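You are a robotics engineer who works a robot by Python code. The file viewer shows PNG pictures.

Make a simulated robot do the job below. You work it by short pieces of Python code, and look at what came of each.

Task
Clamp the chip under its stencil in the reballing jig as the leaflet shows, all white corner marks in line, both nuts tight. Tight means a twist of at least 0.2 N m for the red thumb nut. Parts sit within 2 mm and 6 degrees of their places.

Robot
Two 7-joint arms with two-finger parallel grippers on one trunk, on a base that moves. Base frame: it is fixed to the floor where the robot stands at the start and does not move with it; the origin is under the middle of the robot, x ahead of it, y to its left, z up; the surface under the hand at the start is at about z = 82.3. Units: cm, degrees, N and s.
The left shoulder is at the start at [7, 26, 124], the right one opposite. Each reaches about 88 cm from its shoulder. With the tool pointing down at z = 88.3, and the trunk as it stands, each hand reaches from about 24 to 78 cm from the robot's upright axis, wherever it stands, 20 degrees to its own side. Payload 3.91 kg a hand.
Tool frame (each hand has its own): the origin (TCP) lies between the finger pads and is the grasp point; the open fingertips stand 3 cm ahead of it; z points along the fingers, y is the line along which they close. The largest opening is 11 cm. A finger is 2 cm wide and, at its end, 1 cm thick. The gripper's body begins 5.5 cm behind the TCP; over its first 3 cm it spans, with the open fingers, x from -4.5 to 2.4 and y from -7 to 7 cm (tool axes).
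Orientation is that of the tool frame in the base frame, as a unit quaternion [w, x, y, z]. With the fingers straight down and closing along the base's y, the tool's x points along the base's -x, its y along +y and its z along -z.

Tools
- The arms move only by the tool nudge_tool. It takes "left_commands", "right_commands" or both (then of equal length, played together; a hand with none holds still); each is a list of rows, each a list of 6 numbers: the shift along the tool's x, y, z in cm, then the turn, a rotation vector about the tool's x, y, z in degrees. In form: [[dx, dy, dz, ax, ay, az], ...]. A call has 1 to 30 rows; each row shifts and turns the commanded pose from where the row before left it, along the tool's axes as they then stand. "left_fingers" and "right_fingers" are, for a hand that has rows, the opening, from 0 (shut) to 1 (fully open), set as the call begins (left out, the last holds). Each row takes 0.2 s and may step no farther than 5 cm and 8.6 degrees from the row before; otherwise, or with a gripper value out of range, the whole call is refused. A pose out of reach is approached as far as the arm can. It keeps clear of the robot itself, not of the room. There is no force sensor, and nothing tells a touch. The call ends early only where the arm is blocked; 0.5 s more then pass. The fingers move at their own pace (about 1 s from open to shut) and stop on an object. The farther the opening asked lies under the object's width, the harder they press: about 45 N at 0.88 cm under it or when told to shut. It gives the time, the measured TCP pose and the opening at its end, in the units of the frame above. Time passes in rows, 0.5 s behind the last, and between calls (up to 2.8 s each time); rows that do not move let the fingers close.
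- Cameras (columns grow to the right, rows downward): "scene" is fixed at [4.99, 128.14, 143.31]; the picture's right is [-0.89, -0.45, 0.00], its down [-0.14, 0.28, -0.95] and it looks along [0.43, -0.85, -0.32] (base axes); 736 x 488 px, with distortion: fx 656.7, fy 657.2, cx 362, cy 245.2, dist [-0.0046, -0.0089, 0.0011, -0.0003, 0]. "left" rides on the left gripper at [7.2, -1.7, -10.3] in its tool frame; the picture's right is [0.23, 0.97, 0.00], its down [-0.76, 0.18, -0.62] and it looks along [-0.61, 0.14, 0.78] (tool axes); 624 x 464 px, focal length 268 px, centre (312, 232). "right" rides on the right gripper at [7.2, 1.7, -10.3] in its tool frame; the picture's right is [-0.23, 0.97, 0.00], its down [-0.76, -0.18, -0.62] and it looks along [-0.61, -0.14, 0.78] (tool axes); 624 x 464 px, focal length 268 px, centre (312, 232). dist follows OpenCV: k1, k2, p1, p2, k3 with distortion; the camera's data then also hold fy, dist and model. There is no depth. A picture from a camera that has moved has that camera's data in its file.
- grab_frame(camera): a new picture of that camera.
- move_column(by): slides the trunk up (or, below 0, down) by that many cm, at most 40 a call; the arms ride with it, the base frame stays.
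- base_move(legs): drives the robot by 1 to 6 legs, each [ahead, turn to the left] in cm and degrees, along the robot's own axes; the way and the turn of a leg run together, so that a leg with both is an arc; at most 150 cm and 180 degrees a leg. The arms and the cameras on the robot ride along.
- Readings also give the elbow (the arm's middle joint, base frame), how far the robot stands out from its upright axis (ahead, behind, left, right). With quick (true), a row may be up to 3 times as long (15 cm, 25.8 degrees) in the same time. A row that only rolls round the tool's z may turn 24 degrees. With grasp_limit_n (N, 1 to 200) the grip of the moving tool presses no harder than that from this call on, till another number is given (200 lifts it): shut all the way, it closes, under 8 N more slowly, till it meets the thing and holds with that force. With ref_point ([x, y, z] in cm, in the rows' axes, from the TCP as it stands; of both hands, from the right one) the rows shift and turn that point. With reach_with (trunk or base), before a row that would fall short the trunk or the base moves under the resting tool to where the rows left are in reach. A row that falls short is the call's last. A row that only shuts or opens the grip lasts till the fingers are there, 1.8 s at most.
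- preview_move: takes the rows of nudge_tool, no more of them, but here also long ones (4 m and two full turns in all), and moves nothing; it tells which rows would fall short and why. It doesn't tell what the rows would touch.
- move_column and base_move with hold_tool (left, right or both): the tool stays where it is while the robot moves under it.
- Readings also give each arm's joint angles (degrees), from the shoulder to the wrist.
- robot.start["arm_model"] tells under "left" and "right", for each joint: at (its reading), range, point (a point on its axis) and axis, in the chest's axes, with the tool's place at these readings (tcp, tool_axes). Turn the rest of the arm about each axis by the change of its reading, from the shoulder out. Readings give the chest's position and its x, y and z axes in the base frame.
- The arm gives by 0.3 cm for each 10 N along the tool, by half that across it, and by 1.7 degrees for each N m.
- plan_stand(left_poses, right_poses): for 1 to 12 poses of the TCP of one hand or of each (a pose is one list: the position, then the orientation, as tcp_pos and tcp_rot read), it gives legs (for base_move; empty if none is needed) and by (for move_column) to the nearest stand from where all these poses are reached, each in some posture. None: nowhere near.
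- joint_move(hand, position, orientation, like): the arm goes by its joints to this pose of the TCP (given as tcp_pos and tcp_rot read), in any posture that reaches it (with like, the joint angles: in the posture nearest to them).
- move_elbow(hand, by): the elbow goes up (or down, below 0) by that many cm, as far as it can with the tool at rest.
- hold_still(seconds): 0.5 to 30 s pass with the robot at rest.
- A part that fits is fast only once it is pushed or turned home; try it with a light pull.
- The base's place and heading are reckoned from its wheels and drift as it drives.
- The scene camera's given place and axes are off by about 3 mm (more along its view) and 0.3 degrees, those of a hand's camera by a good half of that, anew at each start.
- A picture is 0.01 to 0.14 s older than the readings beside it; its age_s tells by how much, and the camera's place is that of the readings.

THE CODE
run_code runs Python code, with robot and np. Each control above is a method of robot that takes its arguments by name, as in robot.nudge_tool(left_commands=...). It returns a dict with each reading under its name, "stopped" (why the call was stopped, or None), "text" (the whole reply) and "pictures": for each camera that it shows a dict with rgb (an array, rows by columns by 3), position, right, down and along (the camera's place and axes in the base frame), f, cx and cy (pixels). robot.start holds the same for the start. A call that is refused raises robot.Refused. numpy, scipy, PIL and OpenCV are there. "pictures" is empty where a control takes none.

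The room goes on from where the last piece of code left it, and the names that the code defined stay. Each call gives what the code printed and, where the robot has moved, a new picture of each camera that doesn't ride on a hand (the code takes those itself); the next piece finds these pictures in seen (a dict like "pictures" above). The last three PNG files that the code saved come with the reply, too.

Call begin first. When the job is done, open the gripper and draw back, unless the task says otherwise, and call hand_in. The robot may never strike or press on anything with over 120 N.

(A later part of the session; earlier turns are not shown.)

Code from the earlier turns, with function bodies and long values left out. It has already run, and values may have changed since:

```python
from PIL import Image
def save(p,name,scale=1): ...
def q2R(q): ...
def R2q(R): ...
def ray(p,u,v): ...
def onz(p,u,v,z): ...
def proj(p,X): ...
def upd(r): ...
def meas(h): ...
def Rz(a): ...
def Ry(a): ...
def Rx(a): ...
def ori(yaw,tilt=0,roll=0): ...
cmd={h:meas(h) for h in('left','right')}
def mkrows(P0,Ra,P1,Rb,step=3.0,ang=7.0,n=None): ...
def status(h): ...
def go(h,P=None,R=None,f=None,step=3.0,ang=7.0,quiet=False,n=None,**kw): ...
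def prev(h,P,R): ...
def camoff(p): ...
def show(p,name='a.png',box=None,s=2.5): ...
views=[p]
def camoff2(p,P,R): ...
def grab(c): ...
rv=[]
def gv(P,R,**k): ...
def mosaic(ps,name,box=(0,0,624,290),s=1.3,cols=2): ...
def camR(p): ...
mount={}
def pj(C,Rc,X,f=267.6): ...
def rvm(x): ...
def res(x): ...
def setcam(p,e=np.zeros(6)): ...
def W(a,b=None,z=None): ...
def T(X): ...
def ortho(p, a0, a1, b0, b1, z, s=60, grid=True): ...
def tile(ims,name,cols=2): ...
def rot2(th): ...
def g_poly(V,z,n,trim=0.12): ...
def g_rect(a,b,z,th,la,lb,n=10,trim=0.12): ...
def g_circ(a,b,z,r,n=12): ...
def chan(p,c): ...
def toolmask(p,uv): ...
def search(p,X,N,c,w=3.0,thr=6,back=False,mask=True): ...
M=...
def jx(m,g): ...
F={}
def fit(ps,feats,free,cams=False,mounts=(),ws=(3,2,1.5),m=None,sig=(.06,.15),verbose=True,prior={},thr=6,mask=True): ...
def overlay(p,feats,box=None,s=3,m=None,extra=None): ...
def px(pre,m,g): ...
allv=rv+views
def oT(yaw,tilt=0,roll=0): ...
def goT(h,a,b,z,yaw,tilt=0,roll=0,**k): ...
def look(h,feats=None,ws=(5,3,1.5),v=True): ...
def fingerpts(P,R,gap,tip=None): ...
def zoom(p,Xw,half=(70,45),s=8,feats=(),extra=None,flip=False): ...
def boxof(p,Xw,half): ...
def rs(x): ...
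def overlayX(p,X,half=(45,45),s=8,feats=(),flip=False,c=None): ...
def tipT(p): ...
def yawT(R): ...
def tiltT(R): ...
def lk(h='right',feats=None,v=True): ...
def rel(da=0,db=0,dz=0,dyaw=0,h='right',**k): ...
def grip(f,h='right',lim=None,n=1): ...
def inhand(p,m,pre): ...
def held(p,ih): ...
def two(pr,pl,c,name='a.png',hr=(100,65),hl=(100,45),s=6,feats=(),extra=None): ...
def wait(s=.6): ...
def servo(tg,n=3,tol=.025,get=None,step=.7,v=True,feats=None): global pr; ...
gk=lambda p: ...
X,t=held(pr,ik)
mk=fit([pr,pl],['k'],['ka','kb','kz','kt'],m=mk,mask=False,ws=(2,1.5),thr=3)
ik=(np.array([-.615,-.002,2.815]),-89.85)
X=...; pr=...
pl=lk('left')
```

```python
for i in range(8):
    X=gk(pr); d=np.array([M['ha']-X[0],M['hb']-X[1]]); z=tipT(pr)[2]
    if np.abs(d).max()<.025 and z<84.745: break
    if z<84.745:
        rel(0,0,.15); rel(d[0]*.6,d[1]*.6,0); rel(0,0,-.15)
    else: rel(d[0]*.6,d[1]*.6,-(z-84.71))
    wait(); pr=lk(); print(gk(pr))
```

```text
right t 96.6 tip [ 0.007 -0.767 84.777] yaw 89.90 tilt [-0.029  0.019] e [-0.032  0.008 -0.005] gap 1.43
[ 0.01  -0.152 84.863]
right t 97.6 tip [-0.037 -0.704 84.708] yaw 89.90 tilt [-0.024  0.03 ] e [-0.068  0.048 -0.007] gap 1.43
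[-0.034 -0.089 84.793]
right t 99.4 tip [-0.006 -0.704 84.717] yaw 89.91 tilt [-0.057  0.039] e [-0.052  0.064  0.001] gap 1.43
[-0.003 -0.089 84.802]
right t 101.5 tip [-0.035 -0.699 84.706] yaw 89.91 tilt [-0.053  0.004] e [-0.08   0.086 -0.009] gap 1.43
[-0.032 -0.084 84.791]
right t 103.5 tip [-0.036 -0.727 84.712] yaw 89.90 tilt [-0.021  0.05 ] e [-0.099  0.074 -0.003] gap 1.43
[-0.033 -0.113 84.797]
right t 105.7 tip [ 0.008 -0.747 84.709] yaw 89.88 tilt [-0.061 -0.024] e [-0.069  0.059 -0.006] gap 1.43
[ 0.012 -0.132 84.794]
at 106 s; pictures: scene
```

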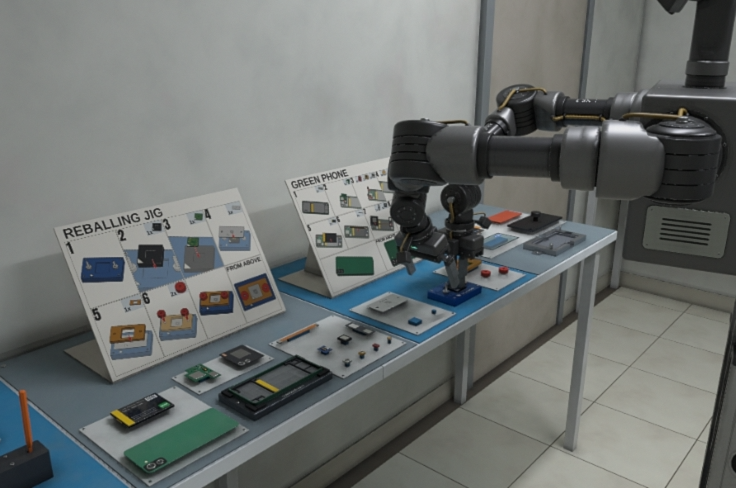

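```python
grip(2.0/11); wait(); pa=lk()
rel(0,0,.6,step=.3); grip(5/11); rel(0,0,.4); wait(); pr=lk(); pl=lk('left')
mk.update(ka=0,kb=-.115,kz=84.68,kt=0)
mk=fit([pa,pr,pl],['k'],['ka','kb','kz','kt'],m=mk,mask=True,ws=(2,1.5),thr=3)
two(pr,pl,[0,-.1,84.7],hr=(50,35),hl=(50,25),s=12,feats=['hp'])
im=ortho(pr,-2.5,2.5,-2.5,2.5,M['hz'],180); Image.fromarray(np.clip(np.array(im)*2.0,0,255).astype('u1')).save('b.png')
```

```text
grip right gap 2.05 t 106.3 None
right t 106.9 tip [ 0.055 -0.745 84.703] yaw 89.87 tilt [-0.034  0.004] e [-0.024  0.06  -0.012] gap 2.05
grip right gap 5.03 t 108.5 None
right t 109.7 tip [ 0.072 -0.697 85.616] yaw 89.86 tilt [-0.02  -0.059] e [-0.008  0.112 -0.099] gap 5.03
left t 109.7 tip [ 0.237  8.648 89.165] yaw -90.03 tilt [  0.229 -26.087] e [-0.074 -0.032  0.247] gap 11.03
{'k': (80, 0.28)}
ka=0.011(0.008) kb=-0.135(0.010) kz=84.763(0.015) kt=0.694(0.903)
at 110 s; pictures: scene, a.png, b.png
```

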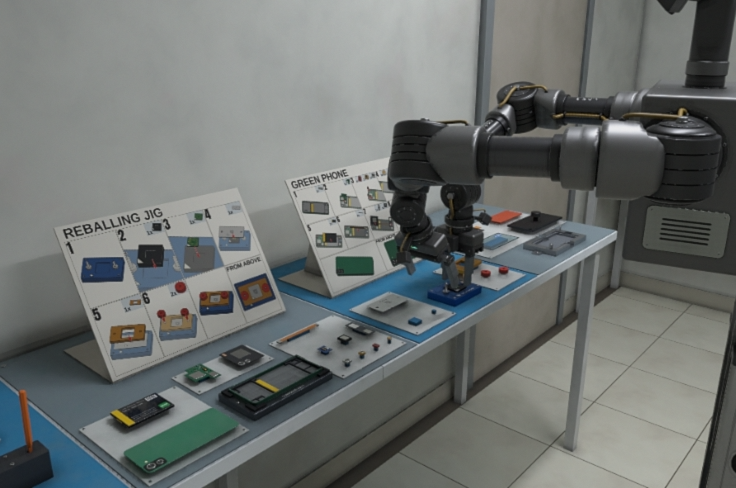

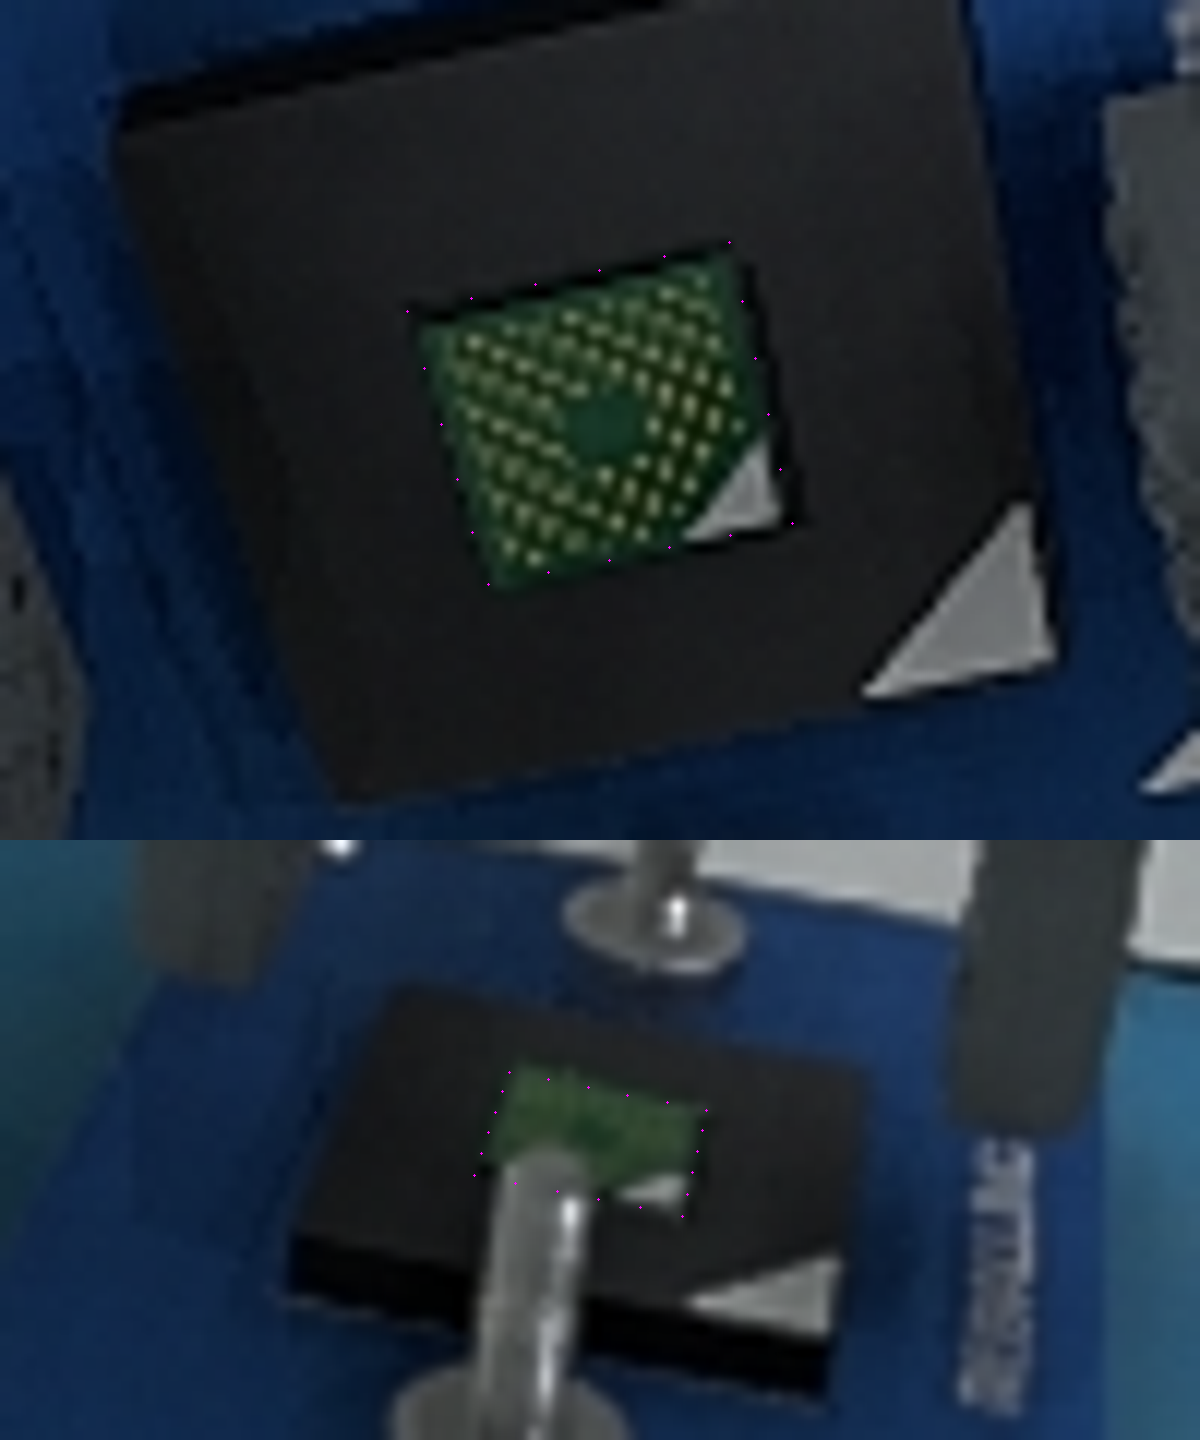

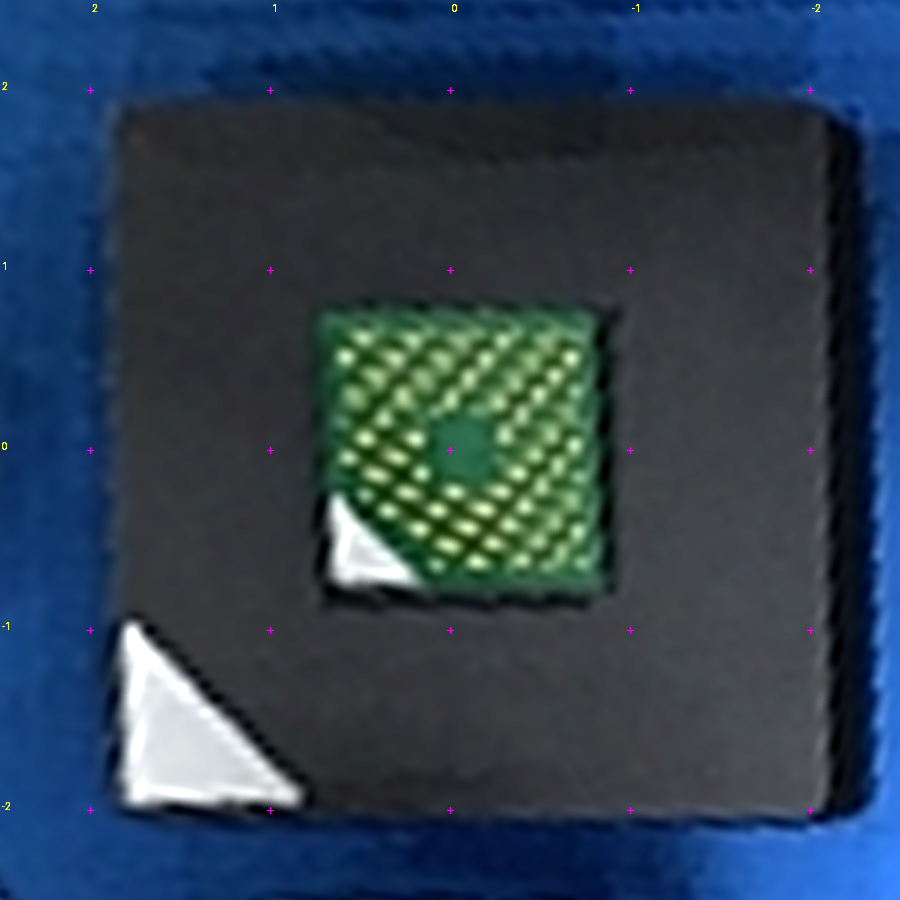

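```python
goT('left',0,24,95,-90,27,quiet=True)
rel(0,0,3.5,step=1.5,f=1)
def aim(h,c,yaw,tilt,dist,ang=27):
    # put point c (table frame) at 'dist' from the camera, 'ang' degrees off the tool axis
    R=oT(yaw,tilt); mo=mount[h][0]; d=np.array([-np.sin(np.radians(ang)),-mo[1]/dist,np.cos(np.radians(ang))]); d/=np.linalg.norm(d)
    return W(c)-R@(mo+d*dist),R
for yaw in (60,120,150,25):
    P,R=aim('right',[0,0,84.7],yaw,35,17.5,36); print(T(P),T(P+R@[0,0,3]),T(P+R@mount['right'][0])); prev('right',P,R)
```

```text
[-2.437 -4.236 86.125] [-1.576 -2.746 83.668] [ -9.701 -13.416  90.371]
every row is in reach
[ 2.45  -4.228 86.125] [ 1.59  -2.738 83.668] [  6.768 -15.109  90.371]
every row is in reach
[ 4.236 -2.437 86.125] [ 2.746 -1.576 83.668] [13.416 -9.701 90.371]
every row is in reach
[-4.426 -2.073 86.125] [-2.866 -1.345 83.668] [-15.642  -5.425  90.371]
every row is in reach
at 112 s; pictures: scene
```

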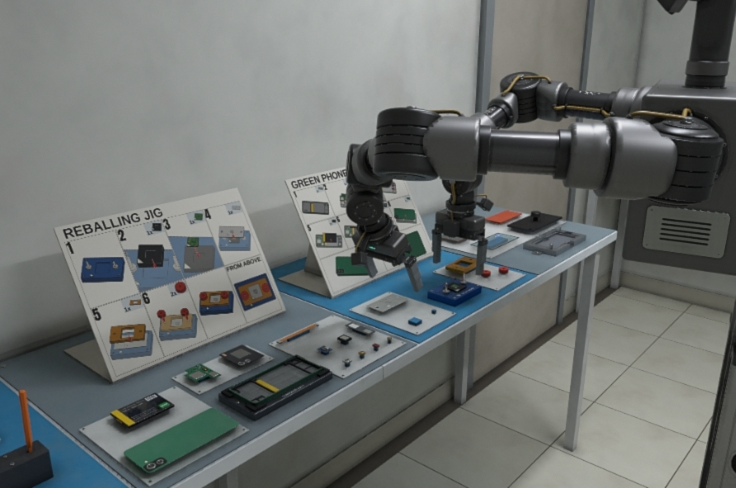

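```python
cv=[]
for yaw in (62,115):
    P,R=aim('right',[0,0,84.7],yaw,46,17,21); print(T(P),T(P+R@[0,0,3]),T(P+R@mount['right'][0]))
    go('right',P+[0,0,1.5],R,quiet=True); go('right',P,R); wait(); cv.append(lk())
tile([zoom(p,W(0,0,84.7),(55,30),12,flip=True) for p in cv],'a.png',1)
```

```text
[-1.585 -2.998 89.352] [-0.572 -1.093 87.268] [ -8.805 -12.953  91.309]
right t 114.9 pos [ 49.13 -14.87  89.24] err [-0.167 -0.003 -0.112] rot err(base) [-0.008  0.043 -0.017] gap 10.98 j [69.6, 48.1, -103.6, 120.4, -18.3, -33.1, 84.2] stopped None
right t 115.5 tip [-0.698 -1.104 87.279] yaw 62.10 tilt [19.21  36.492] e [-0.085  0.047 -0.06 ] gap 10.98
[ 1.441 -3.07  89.352] [ 0.529 -1.114 87.268] [  5.046 -14.828  91.309]
right t 118.2 pos [ 52.12 -15.71  89.34] err [-0.091 -0.026 -0.012] rot err(base) [ 0.242  0.059 -0.194] gap 10.98 j [81.2, 39.2, -109.5, 89.6, -33.2, 28.2, 45.9] stopped None
right t 118.8 tip [ 0.464 -1.167 87.234] yaw 114.97 tilt [-17.519  37.513] e [-0.09   0.005 -0.113] gap 10.98
at 119 s; pictures: scene, a.png
```

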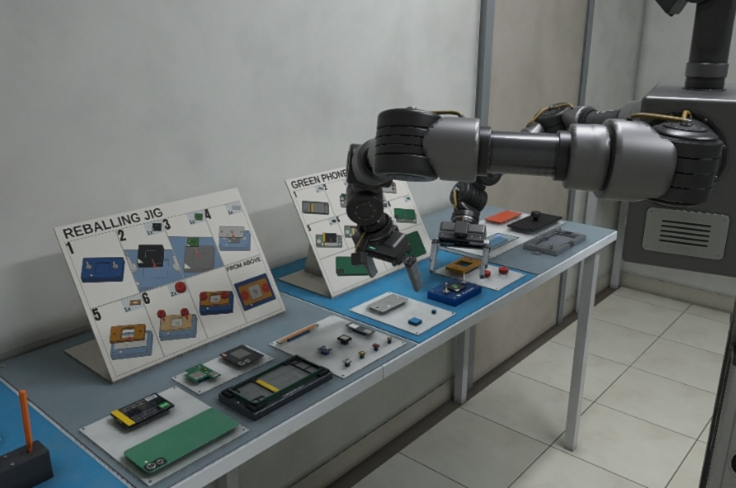

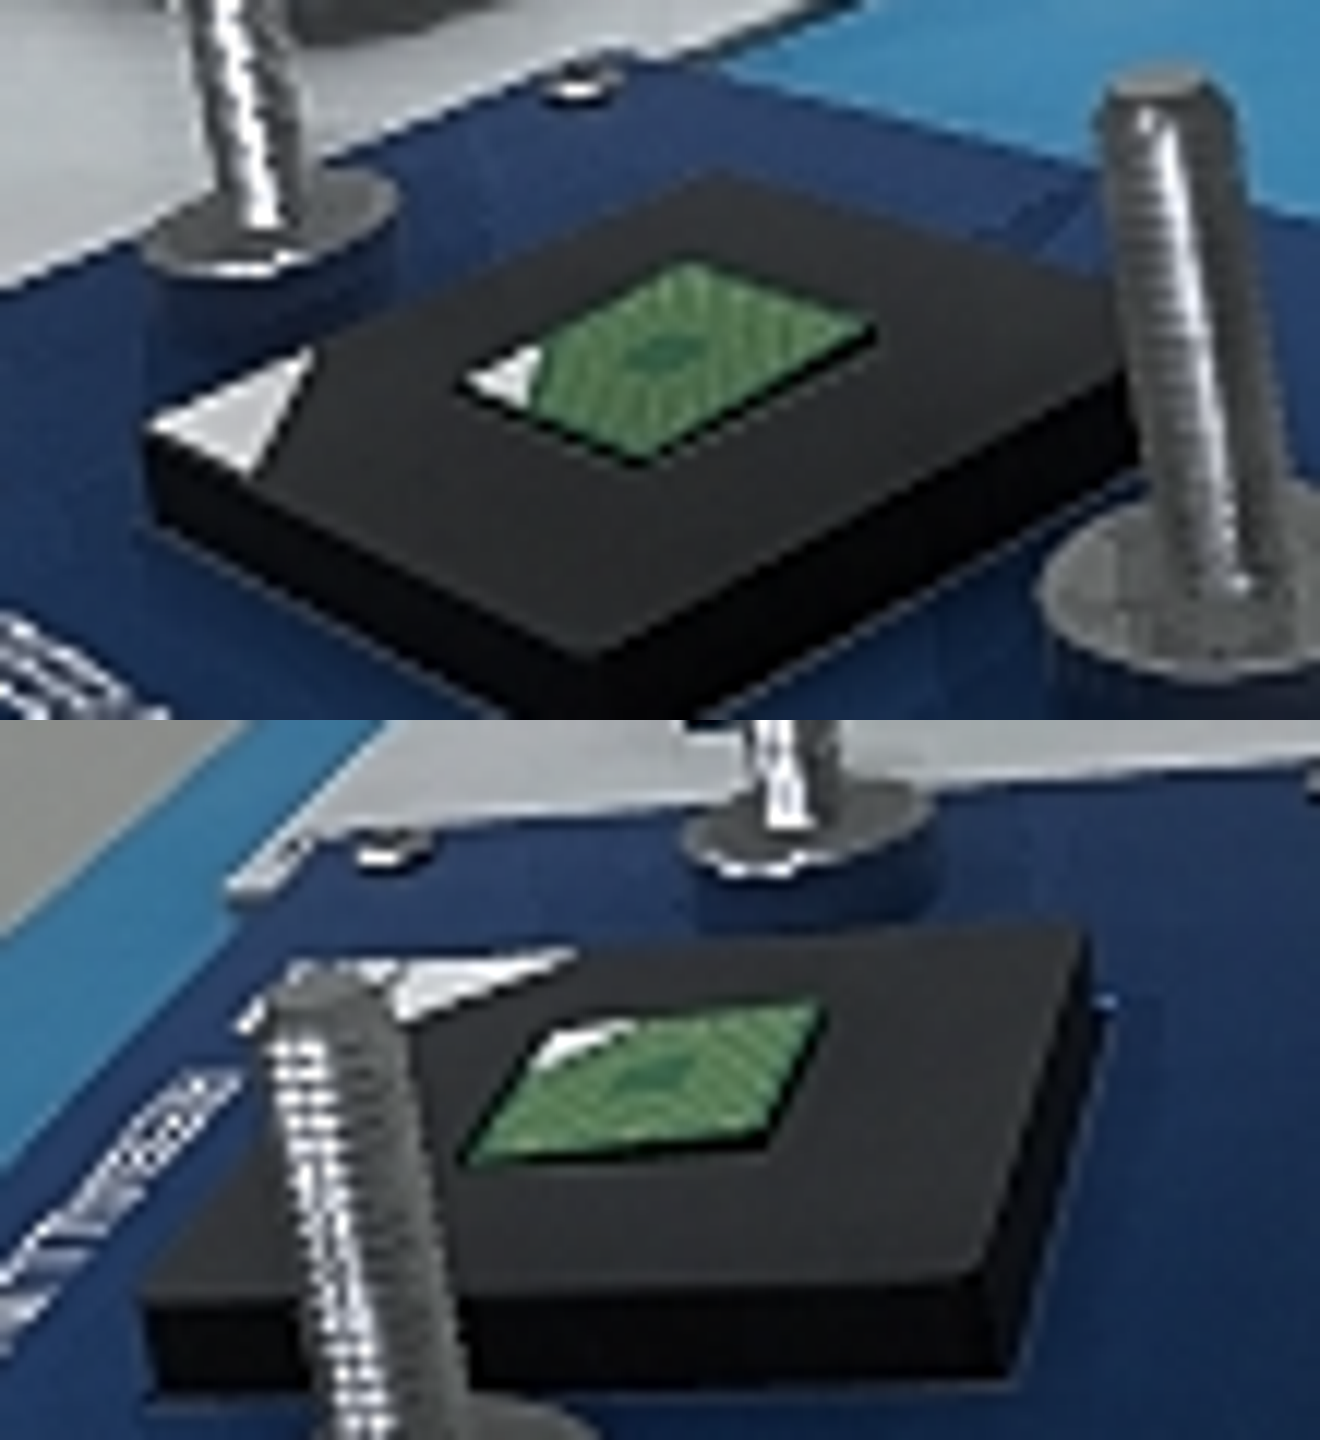

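```python
def pxt(pre,m,g):
    X,N=g; X=X.copy(); X[:,2]+=X[:,0]*m.get(pre+'sa',0)+X[:,1]*m.get(pre+'sb',0); return px(pre,m,(X,N))
F['k']=(lambda m: pxt('k',m,g_rect(0,0,0,0,m['kl'],m['kl'],8,.12)),'G',0)
mk.update(ksa=0.03,ksb=0)
mk=fit(cv+[pr,pl],['k'],['ka','kb','kz','kt','ksa','ksb','kl'],m=mk,ws=(2,1.5),thr=3)
F['hB']=(lambda m: px('h',m,g_rect(0,0,0,0,m['hl'],m['hl'],12)),'-O',0)
F['hB']=(lambda m: px('h',m,g_rect(0,0,0,0,m['hl'],m['hl'],12)),'O',1)
fit(cv+[pr,pl],['hB','htri'],['ha','hb','hz','ht'],ws=(2,1.5),thr=3)
go('right',cmd['right'][0]+[0,0,2],quiet=True)
goT('right',-.45,-.11,91.2,90,f=2.9/11,quiet=True)
goT('left',2.0,10,91.5,-90,27,quiet=True)
rel(0,0,-3,step=1); wait(); pr=lk()
```

```text
{'k': (114, 0.12)}
ka=-0.006(0.006) kb=-0.107(0.010) kz=84.720(0.006) kt=-0.275(0.778) ksa=0.069(0.010) ksb=-0.003(0.009) kl=1.511(0.010)
{'hB': (113, 0.09), 'htri': (59, 0.09)}
ha=-0.046(0.005) hb=-0.088(0.008) hz=84.634(0.005) ht=-0.043(0.218)
right t 125.2 tip [-0.538 -0.023 85.34 ] yaw 90.01 tilt [-0.083 -0.009] e [-0.084  0.088  0.04 ] gap 2.94
at 125 s; pictures: scene
```

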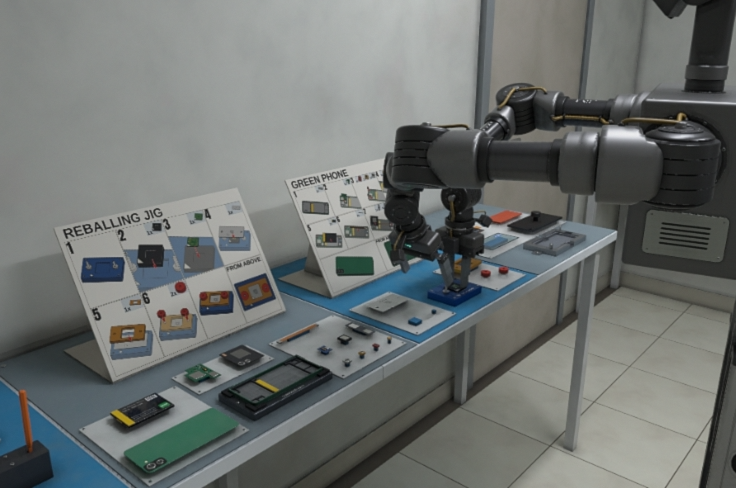

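```python
servo([-.40,-.11,84.9],1)
for i in range(8):
    X=tipT(pr)
    if 84.73<X[2]<84.775 and abs(X[0]+.4)<.1 and abs(X[1]+.11)<.12: break
    rel((-.4-X[0])*.5,(-.11-X[1])*.5,(84.755-X[2])*.8 if X[2]>84.72 else .06); wait(); pr=lk()
pl=lk('left')
two(pr,pl,[0,-.1,84.7],hr=(50,35),hl=(50,25),s=12,feats=['hp'])
```

```text
right t 126.5 tip [-0.417 -0.114 84.866] yaw 90.00 tilt [-0.113  0.009] e [-0.1    0.082  0.006] gap 2.94
right t 127.6 tip [-0.4   -0.106 84.754] yaw 90.00 tilt [-0.113 -0.011] e [-0.091  0.089 -0.017] gap 2.94
left t 127.6 tip [ 1.916  8.657 89.194] yaw -90.06 tilt [  0.213 -26.118] e [-0.095 -0.021  0.275] gap 11.03
at 128 s; pictures: scene, a.png
```

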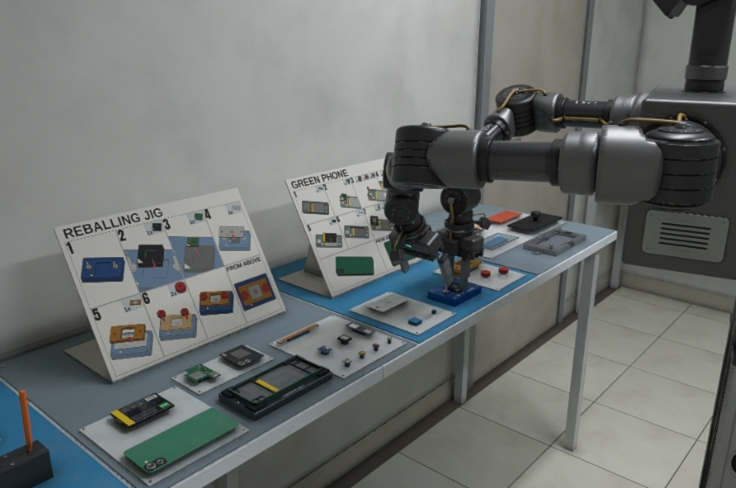

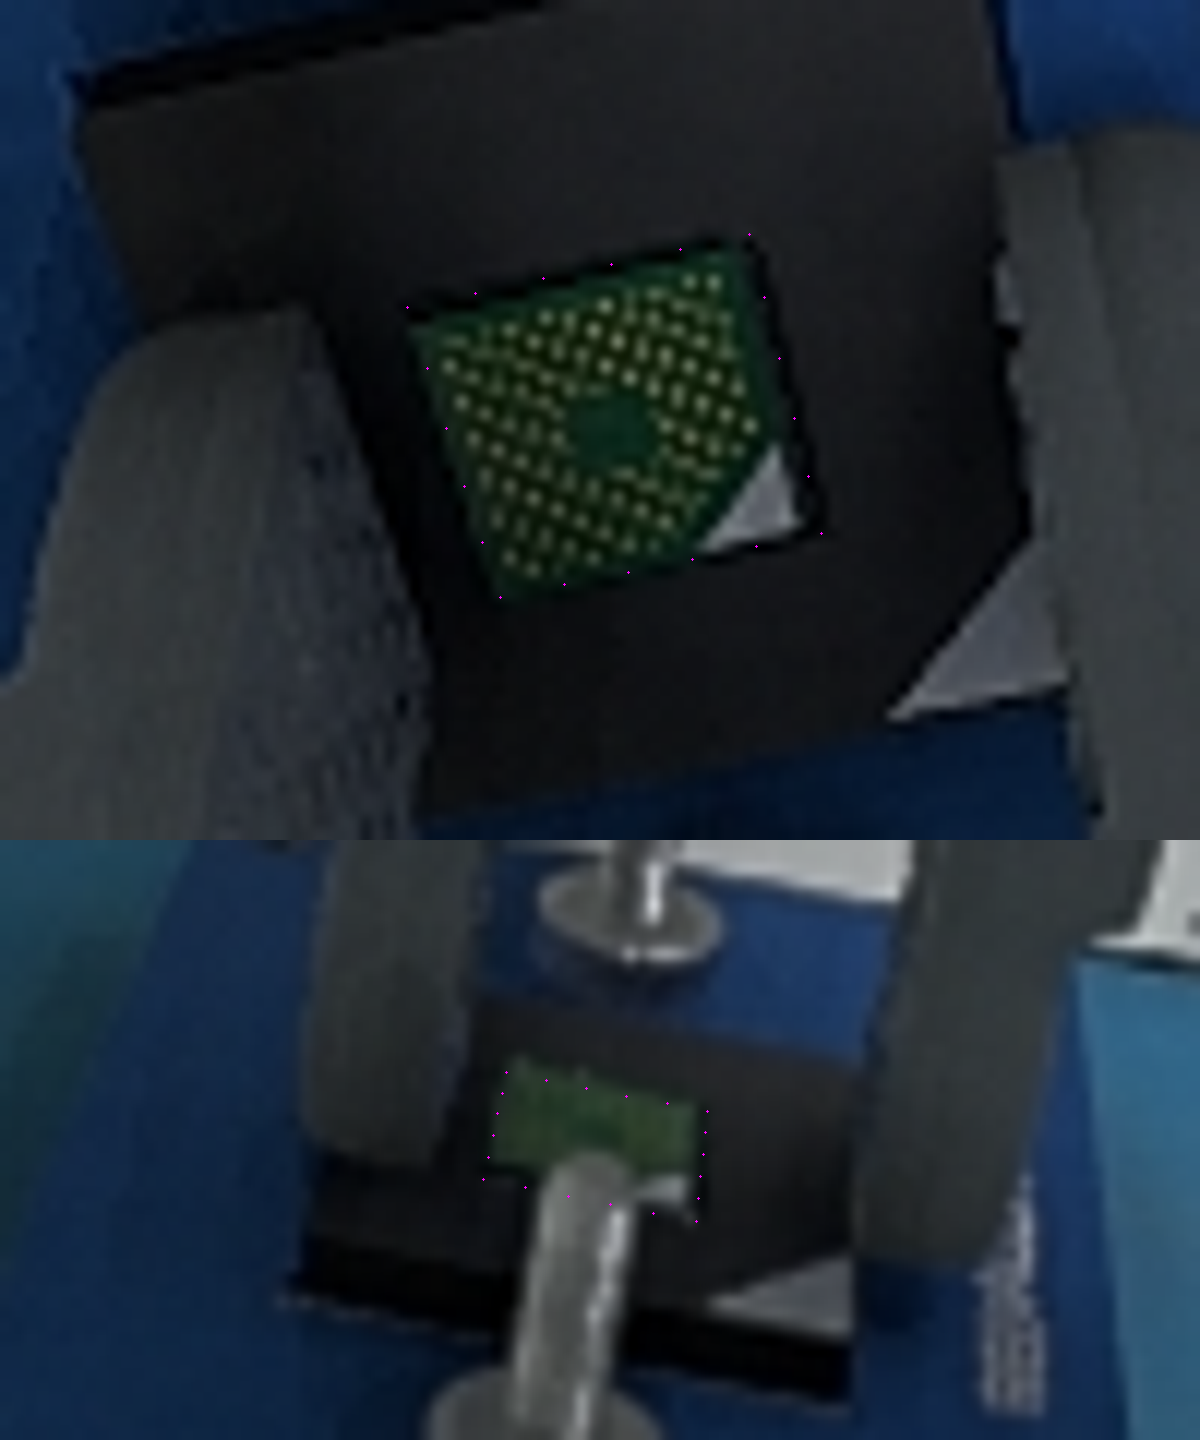

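```python
grip(2.12/11,lim=2); wait(.8); pr=lk(); pl=lk('left')
m2=fit([pr,pl],['k'],['ka','kb','kz','kt','ksa','ksb'],m=dict(mk),ws=(2,1.5),thr=3,mask=False)
two(pr,pl,[0,-.1,84.7],hr=(50,35),hl=(50,25),s=12,feats=['hp'])
```

```text
grip right gap 2.15 t 128.9 None
right t 129.7 tip [-0.37  -0.16  84.771] yaw 90.02 tilt [-0.103  0.003] e [-0.061  0.035  0.   ] gap 2.15
left t 129.7 tip [ 1.917  8.66  89.197] yaw -90.05 tilt [  0.211 -26.117] e [-0.093 -0.018  0.278] gap 11.03
{'k': (52, 0.09)}
ka=-0.077(0.007) kb=-0.127(0.010) kz=84.675(0.016) kt=0.073(0.891) ksa=0.011(0.033) ksb=-0.008(0.019)
at 130 s; pictures: scene, a.png
```

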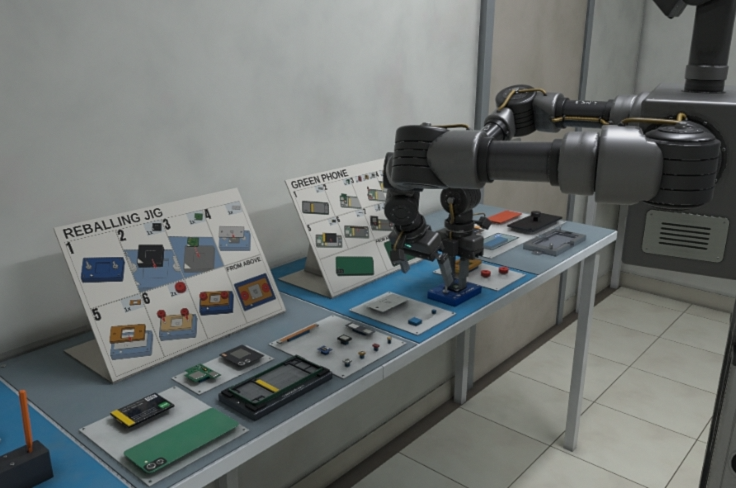

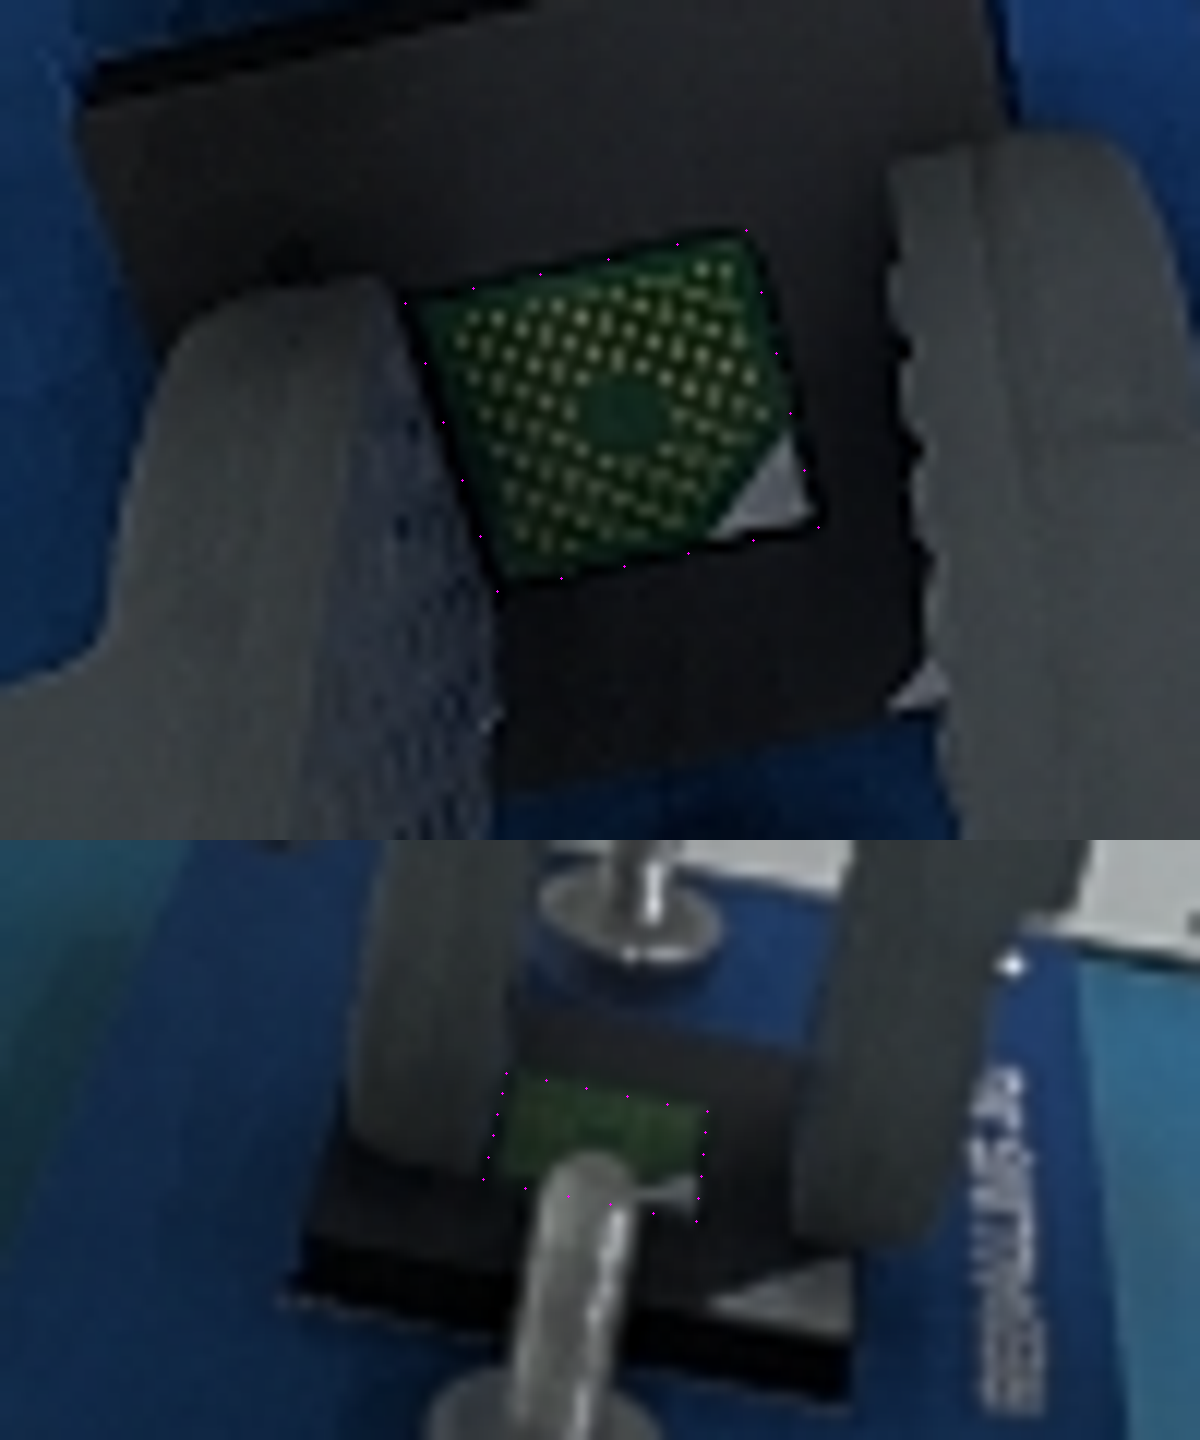

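```python
rel(0,0,1.0,step=.5); goT('left',0,24,95,-90,27,quiet=True)
rel(0,0,3.0,step=1.5); grip(1,lim=15)
cv=[]
for yaw in (115,62):
    P,R=aim('right',[0,0,84.7],yaw,46,17,21)
    go('right',P+[0,0,1.5],R,quiet=True); go('right',P,R,quiet=True); wait(); cv.append(lk())
mk=fit(cv+[pr,pl],['k'],['ka','kb','kz','kt','ksa','ksb'],m=m2,ws=(2,1.5),thr=3)
fit(cv+[pr,pl],['hB','htri'],['ha','hb','hz','ht'],ws=(2,1.5),thr=3)
tile([zoom(p,W(0,0,84.7),(55,30),12,flip=True) for p in cv],'a.png',1)
```

```text
grip right gap 10.99 t 134.0 None
right t 137.5 tip [ 0.477 -1.041 87.36 ] yaw 115.13 tilt [-17.505  37.304] e [-0.078  0.141  0.024] gap 10.99
right t 140.7 tip [-0.674 -1.202 87.26 ] yaw 62.09 tilt [19.174 36.424] e [-0.06  -0.048 -0.075] gap 10.99
{'k': (102, 0.1)}
ka=-0.065(0.007) kb=-0.127(0.009) kz=84.670(0.006) kt=-0.338(0.849) ksa=0.003(0.010) ksb=-0.006(0.008)
{'hB': (76, 0.09), 'htri': (45, 0.13)}
ha=-0.050(0.007) hb=-0.096(0.011) hz=84.639(0.005) ht=-0.102(0.314)
at 141 s; pictures: scene, a.png
```

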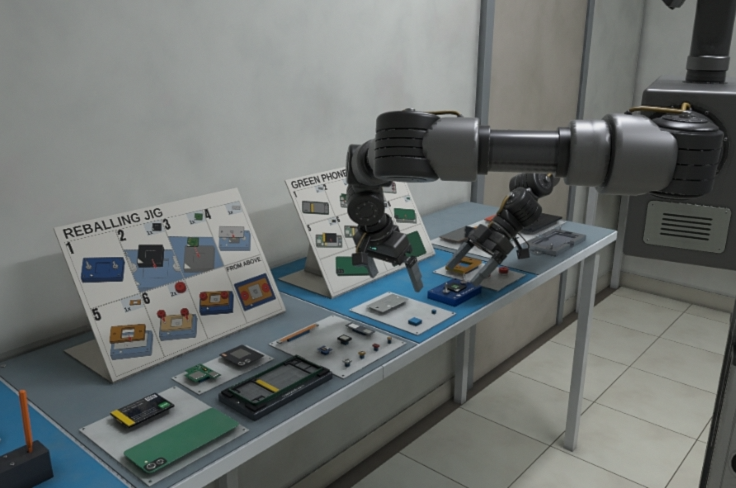

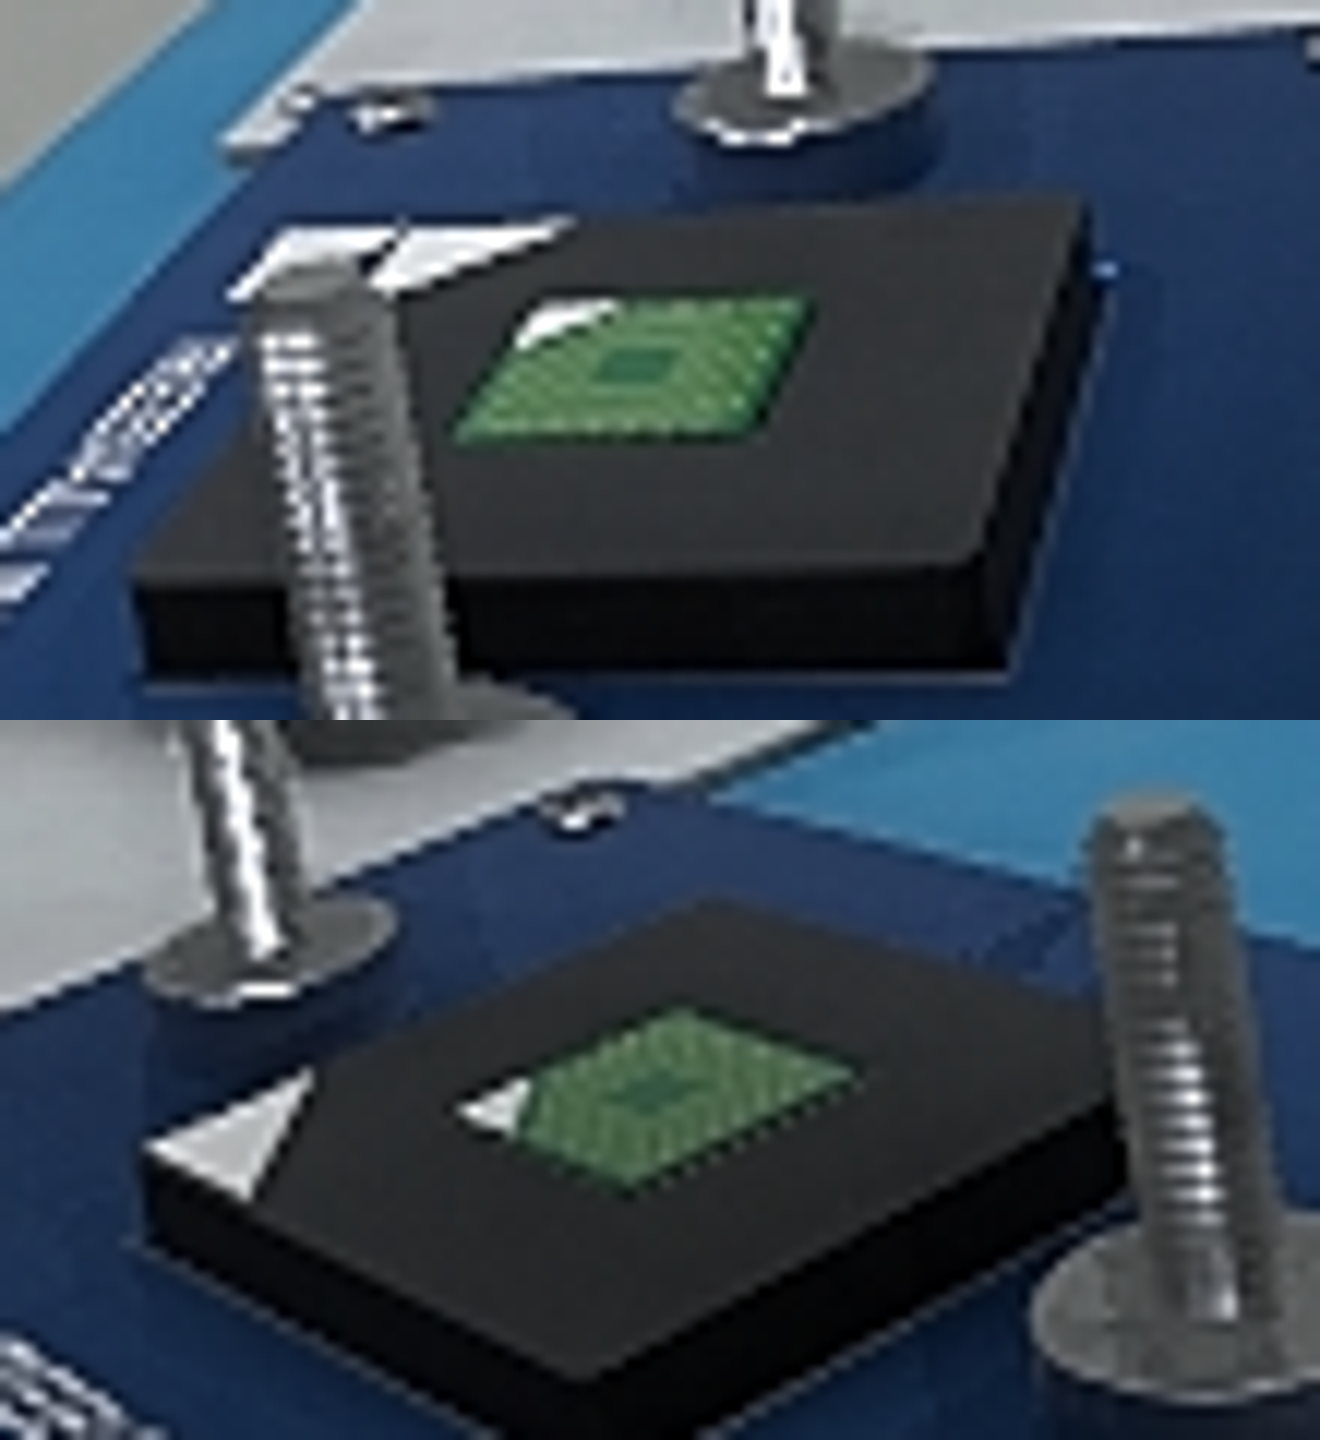

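```python
Mk=dict(mk)
M.update(stz=86.7,str_=.2,ma=-8.4,mz=82.4,mt=0.1)
F['st1']=(lambda m: g_circ(m['st1a'],m['st1b'],m['stz'],m['str_'],24),'R',1)
F['st2']=(lambda m: g_circ(m['st2a'],m['st2b'],m['stz'],m['str_'],24),'R',1)
def g_mat(m):
    b=np.linspace(-24,24,60); return np.c_[m['ma']-b*np.radians(m['mt']),b,np.full(60,m['mz'])],np.tile([-1.,0,0],(60,1))
F['mat']=(g_mat,'-O',0)
fit(allv+cv,['mat'],['ma','mz','mt'],ws=(6,3,1.5))
fit(allv+cv,['st1','st2'],['stz','str_','st1a','st1b','st2a','st2b'],ws=(2,1.5))
X=np.vstack([F['st1'][0](M)[0][::2],F['st2'][0](M)[0][::2],g_circ(M['c2a'],M['c2b'],86.55,.3,12)[0],g_circ(M['c1a'],M['c1b'],86.55,.3,12)[0]])
tile([zoom(p,W(0,b_,86.4),(20,20),12,extra=W(X)) for p in (cv[0],cv[1],rv[7]) for b_ in(3.73,-3.88)],'a.png',3)
M.update(nla=5,nlb=9.6)
F['n']=(lambda m: px('n',m,g_rect(0,0,0,0,m['nla'],m['nlb'],12)),'L',1)
tile([ortho(p,4,11,10,22.5,M['nz'],60) for p in (rv[4],views[5],views[0],views[1])],'b.png',2)
```

```text
{'mat': (360, 0.1)}
ma=-8.600(0.003) mz=82.293(0.007) mt=0.094(0.012)
{'st1': (130, 0.27), 'st2': (95, 0.21)}
stz=86.796(0.008) str_=0.206(0.004) st1a=-0.032(0.006) st1b=3.744(0.006) st2a=-0.012(0.005) st2b=-3.885(0.005)
at 141 s; pictures: a.png, b.png
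```

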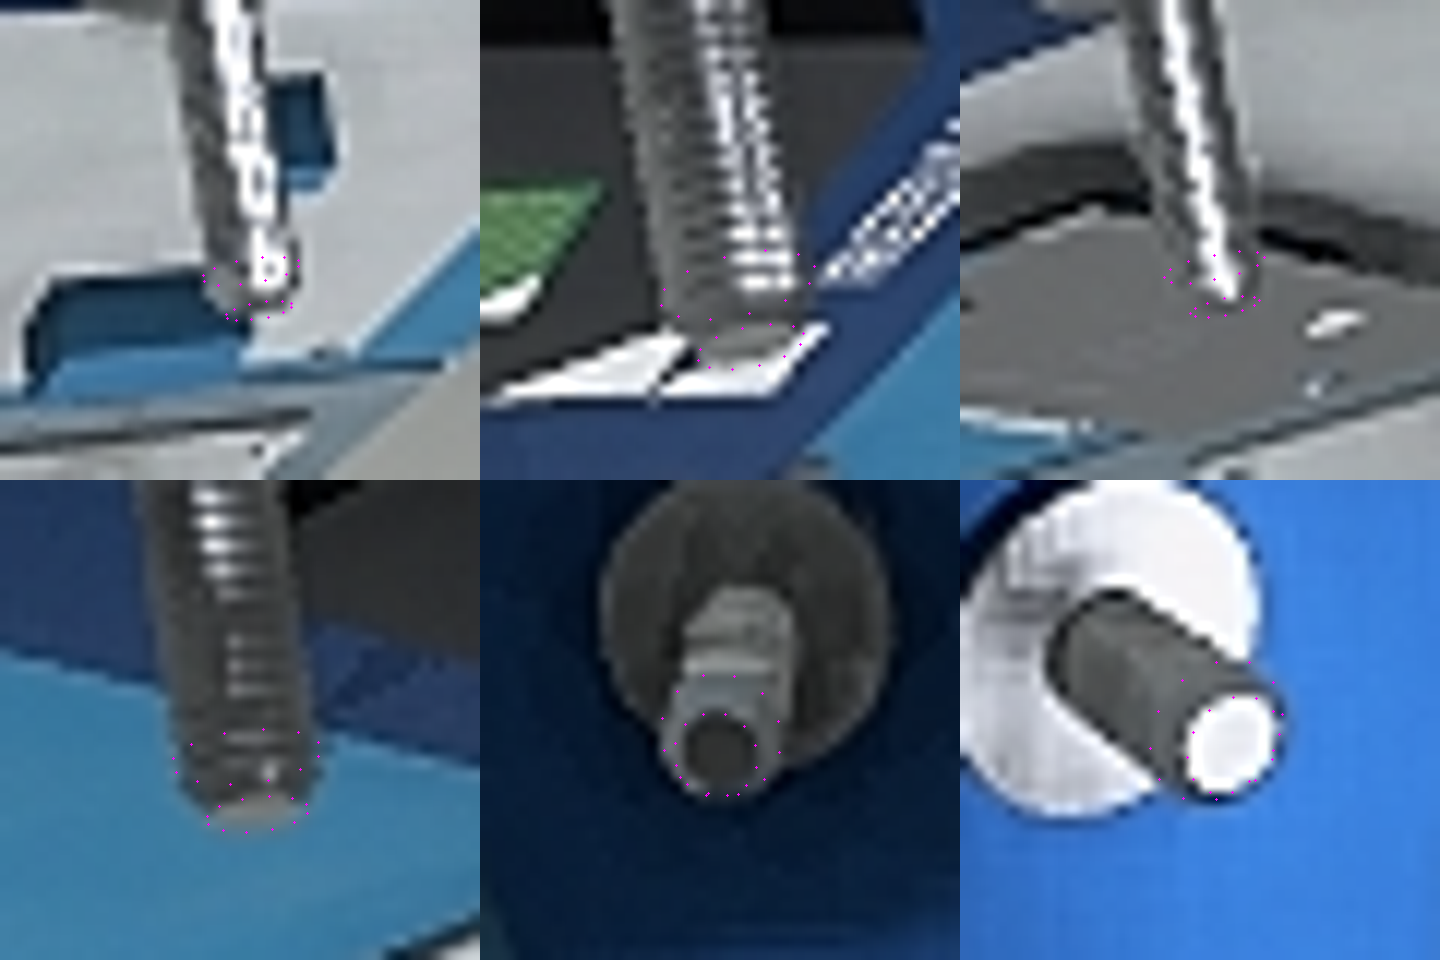

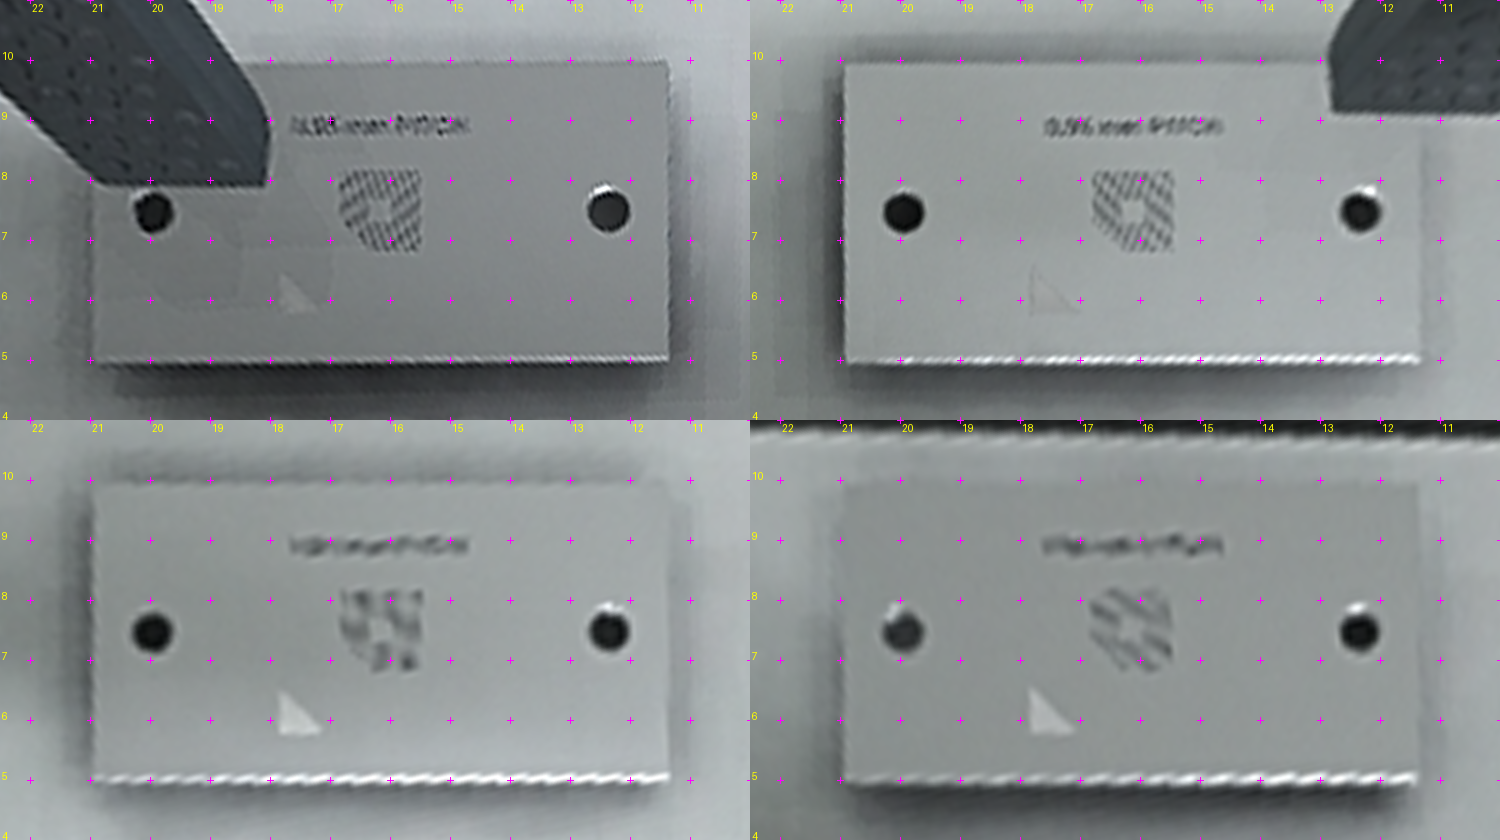

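```python
LM=['s1','s2','s3','s4','tri','c1','c2','A','B','mat']
go('right',cmd['right'][0]+[0,0,3],quiet=True)
goT('left',7.5,30,94,-90,35,quiet=True)
goT('right',0,0,92,90,quiet=True,f=6.2/11)
goT('right',M['na'],M['nb'],91.5,90+M['nt'],quiet=True)
goT('left',7.5,27,90.5,-90,35,quiet=True)
rel(0,0,-4.2,step=1.4); wait(); pr=lk()
servo([M['na'],M['nb'],83.40],2,tol=.04)
pl=lk('left')
two(pr,pl,[M['na'],M['nb'],83.6],hr=(130,85),hl=(100,45),s=5,feats=['n','n1','n2'])
```

```text
right t 149.7 tip [ 7.282 16.356 84.33 ] yaw 90.26 tilt [-0.032  0.139] e [-0.172  0.209 -0.07 ] gap 6.2
right t 151.2 tip [ 7.484 16.047 83.426] yaw 90.27 tilt [0.021 0.174] e [-0.146  0.114 -0.044] gap 6.2
right t 152.3 tip [ 7.425 16.14  83.397] yaw 90.29 tilt [0.018 0.163] e [-0.177  0.115 -0.047] gap 6.2
left t 152.3 tip [ 7.488 25.393 88.326] yaw -89.77 tilt [  0.182 -32.864] e [-0.021  0.057  0.201] gap 11.03
at 152 s; pictures: scene, a.png
```

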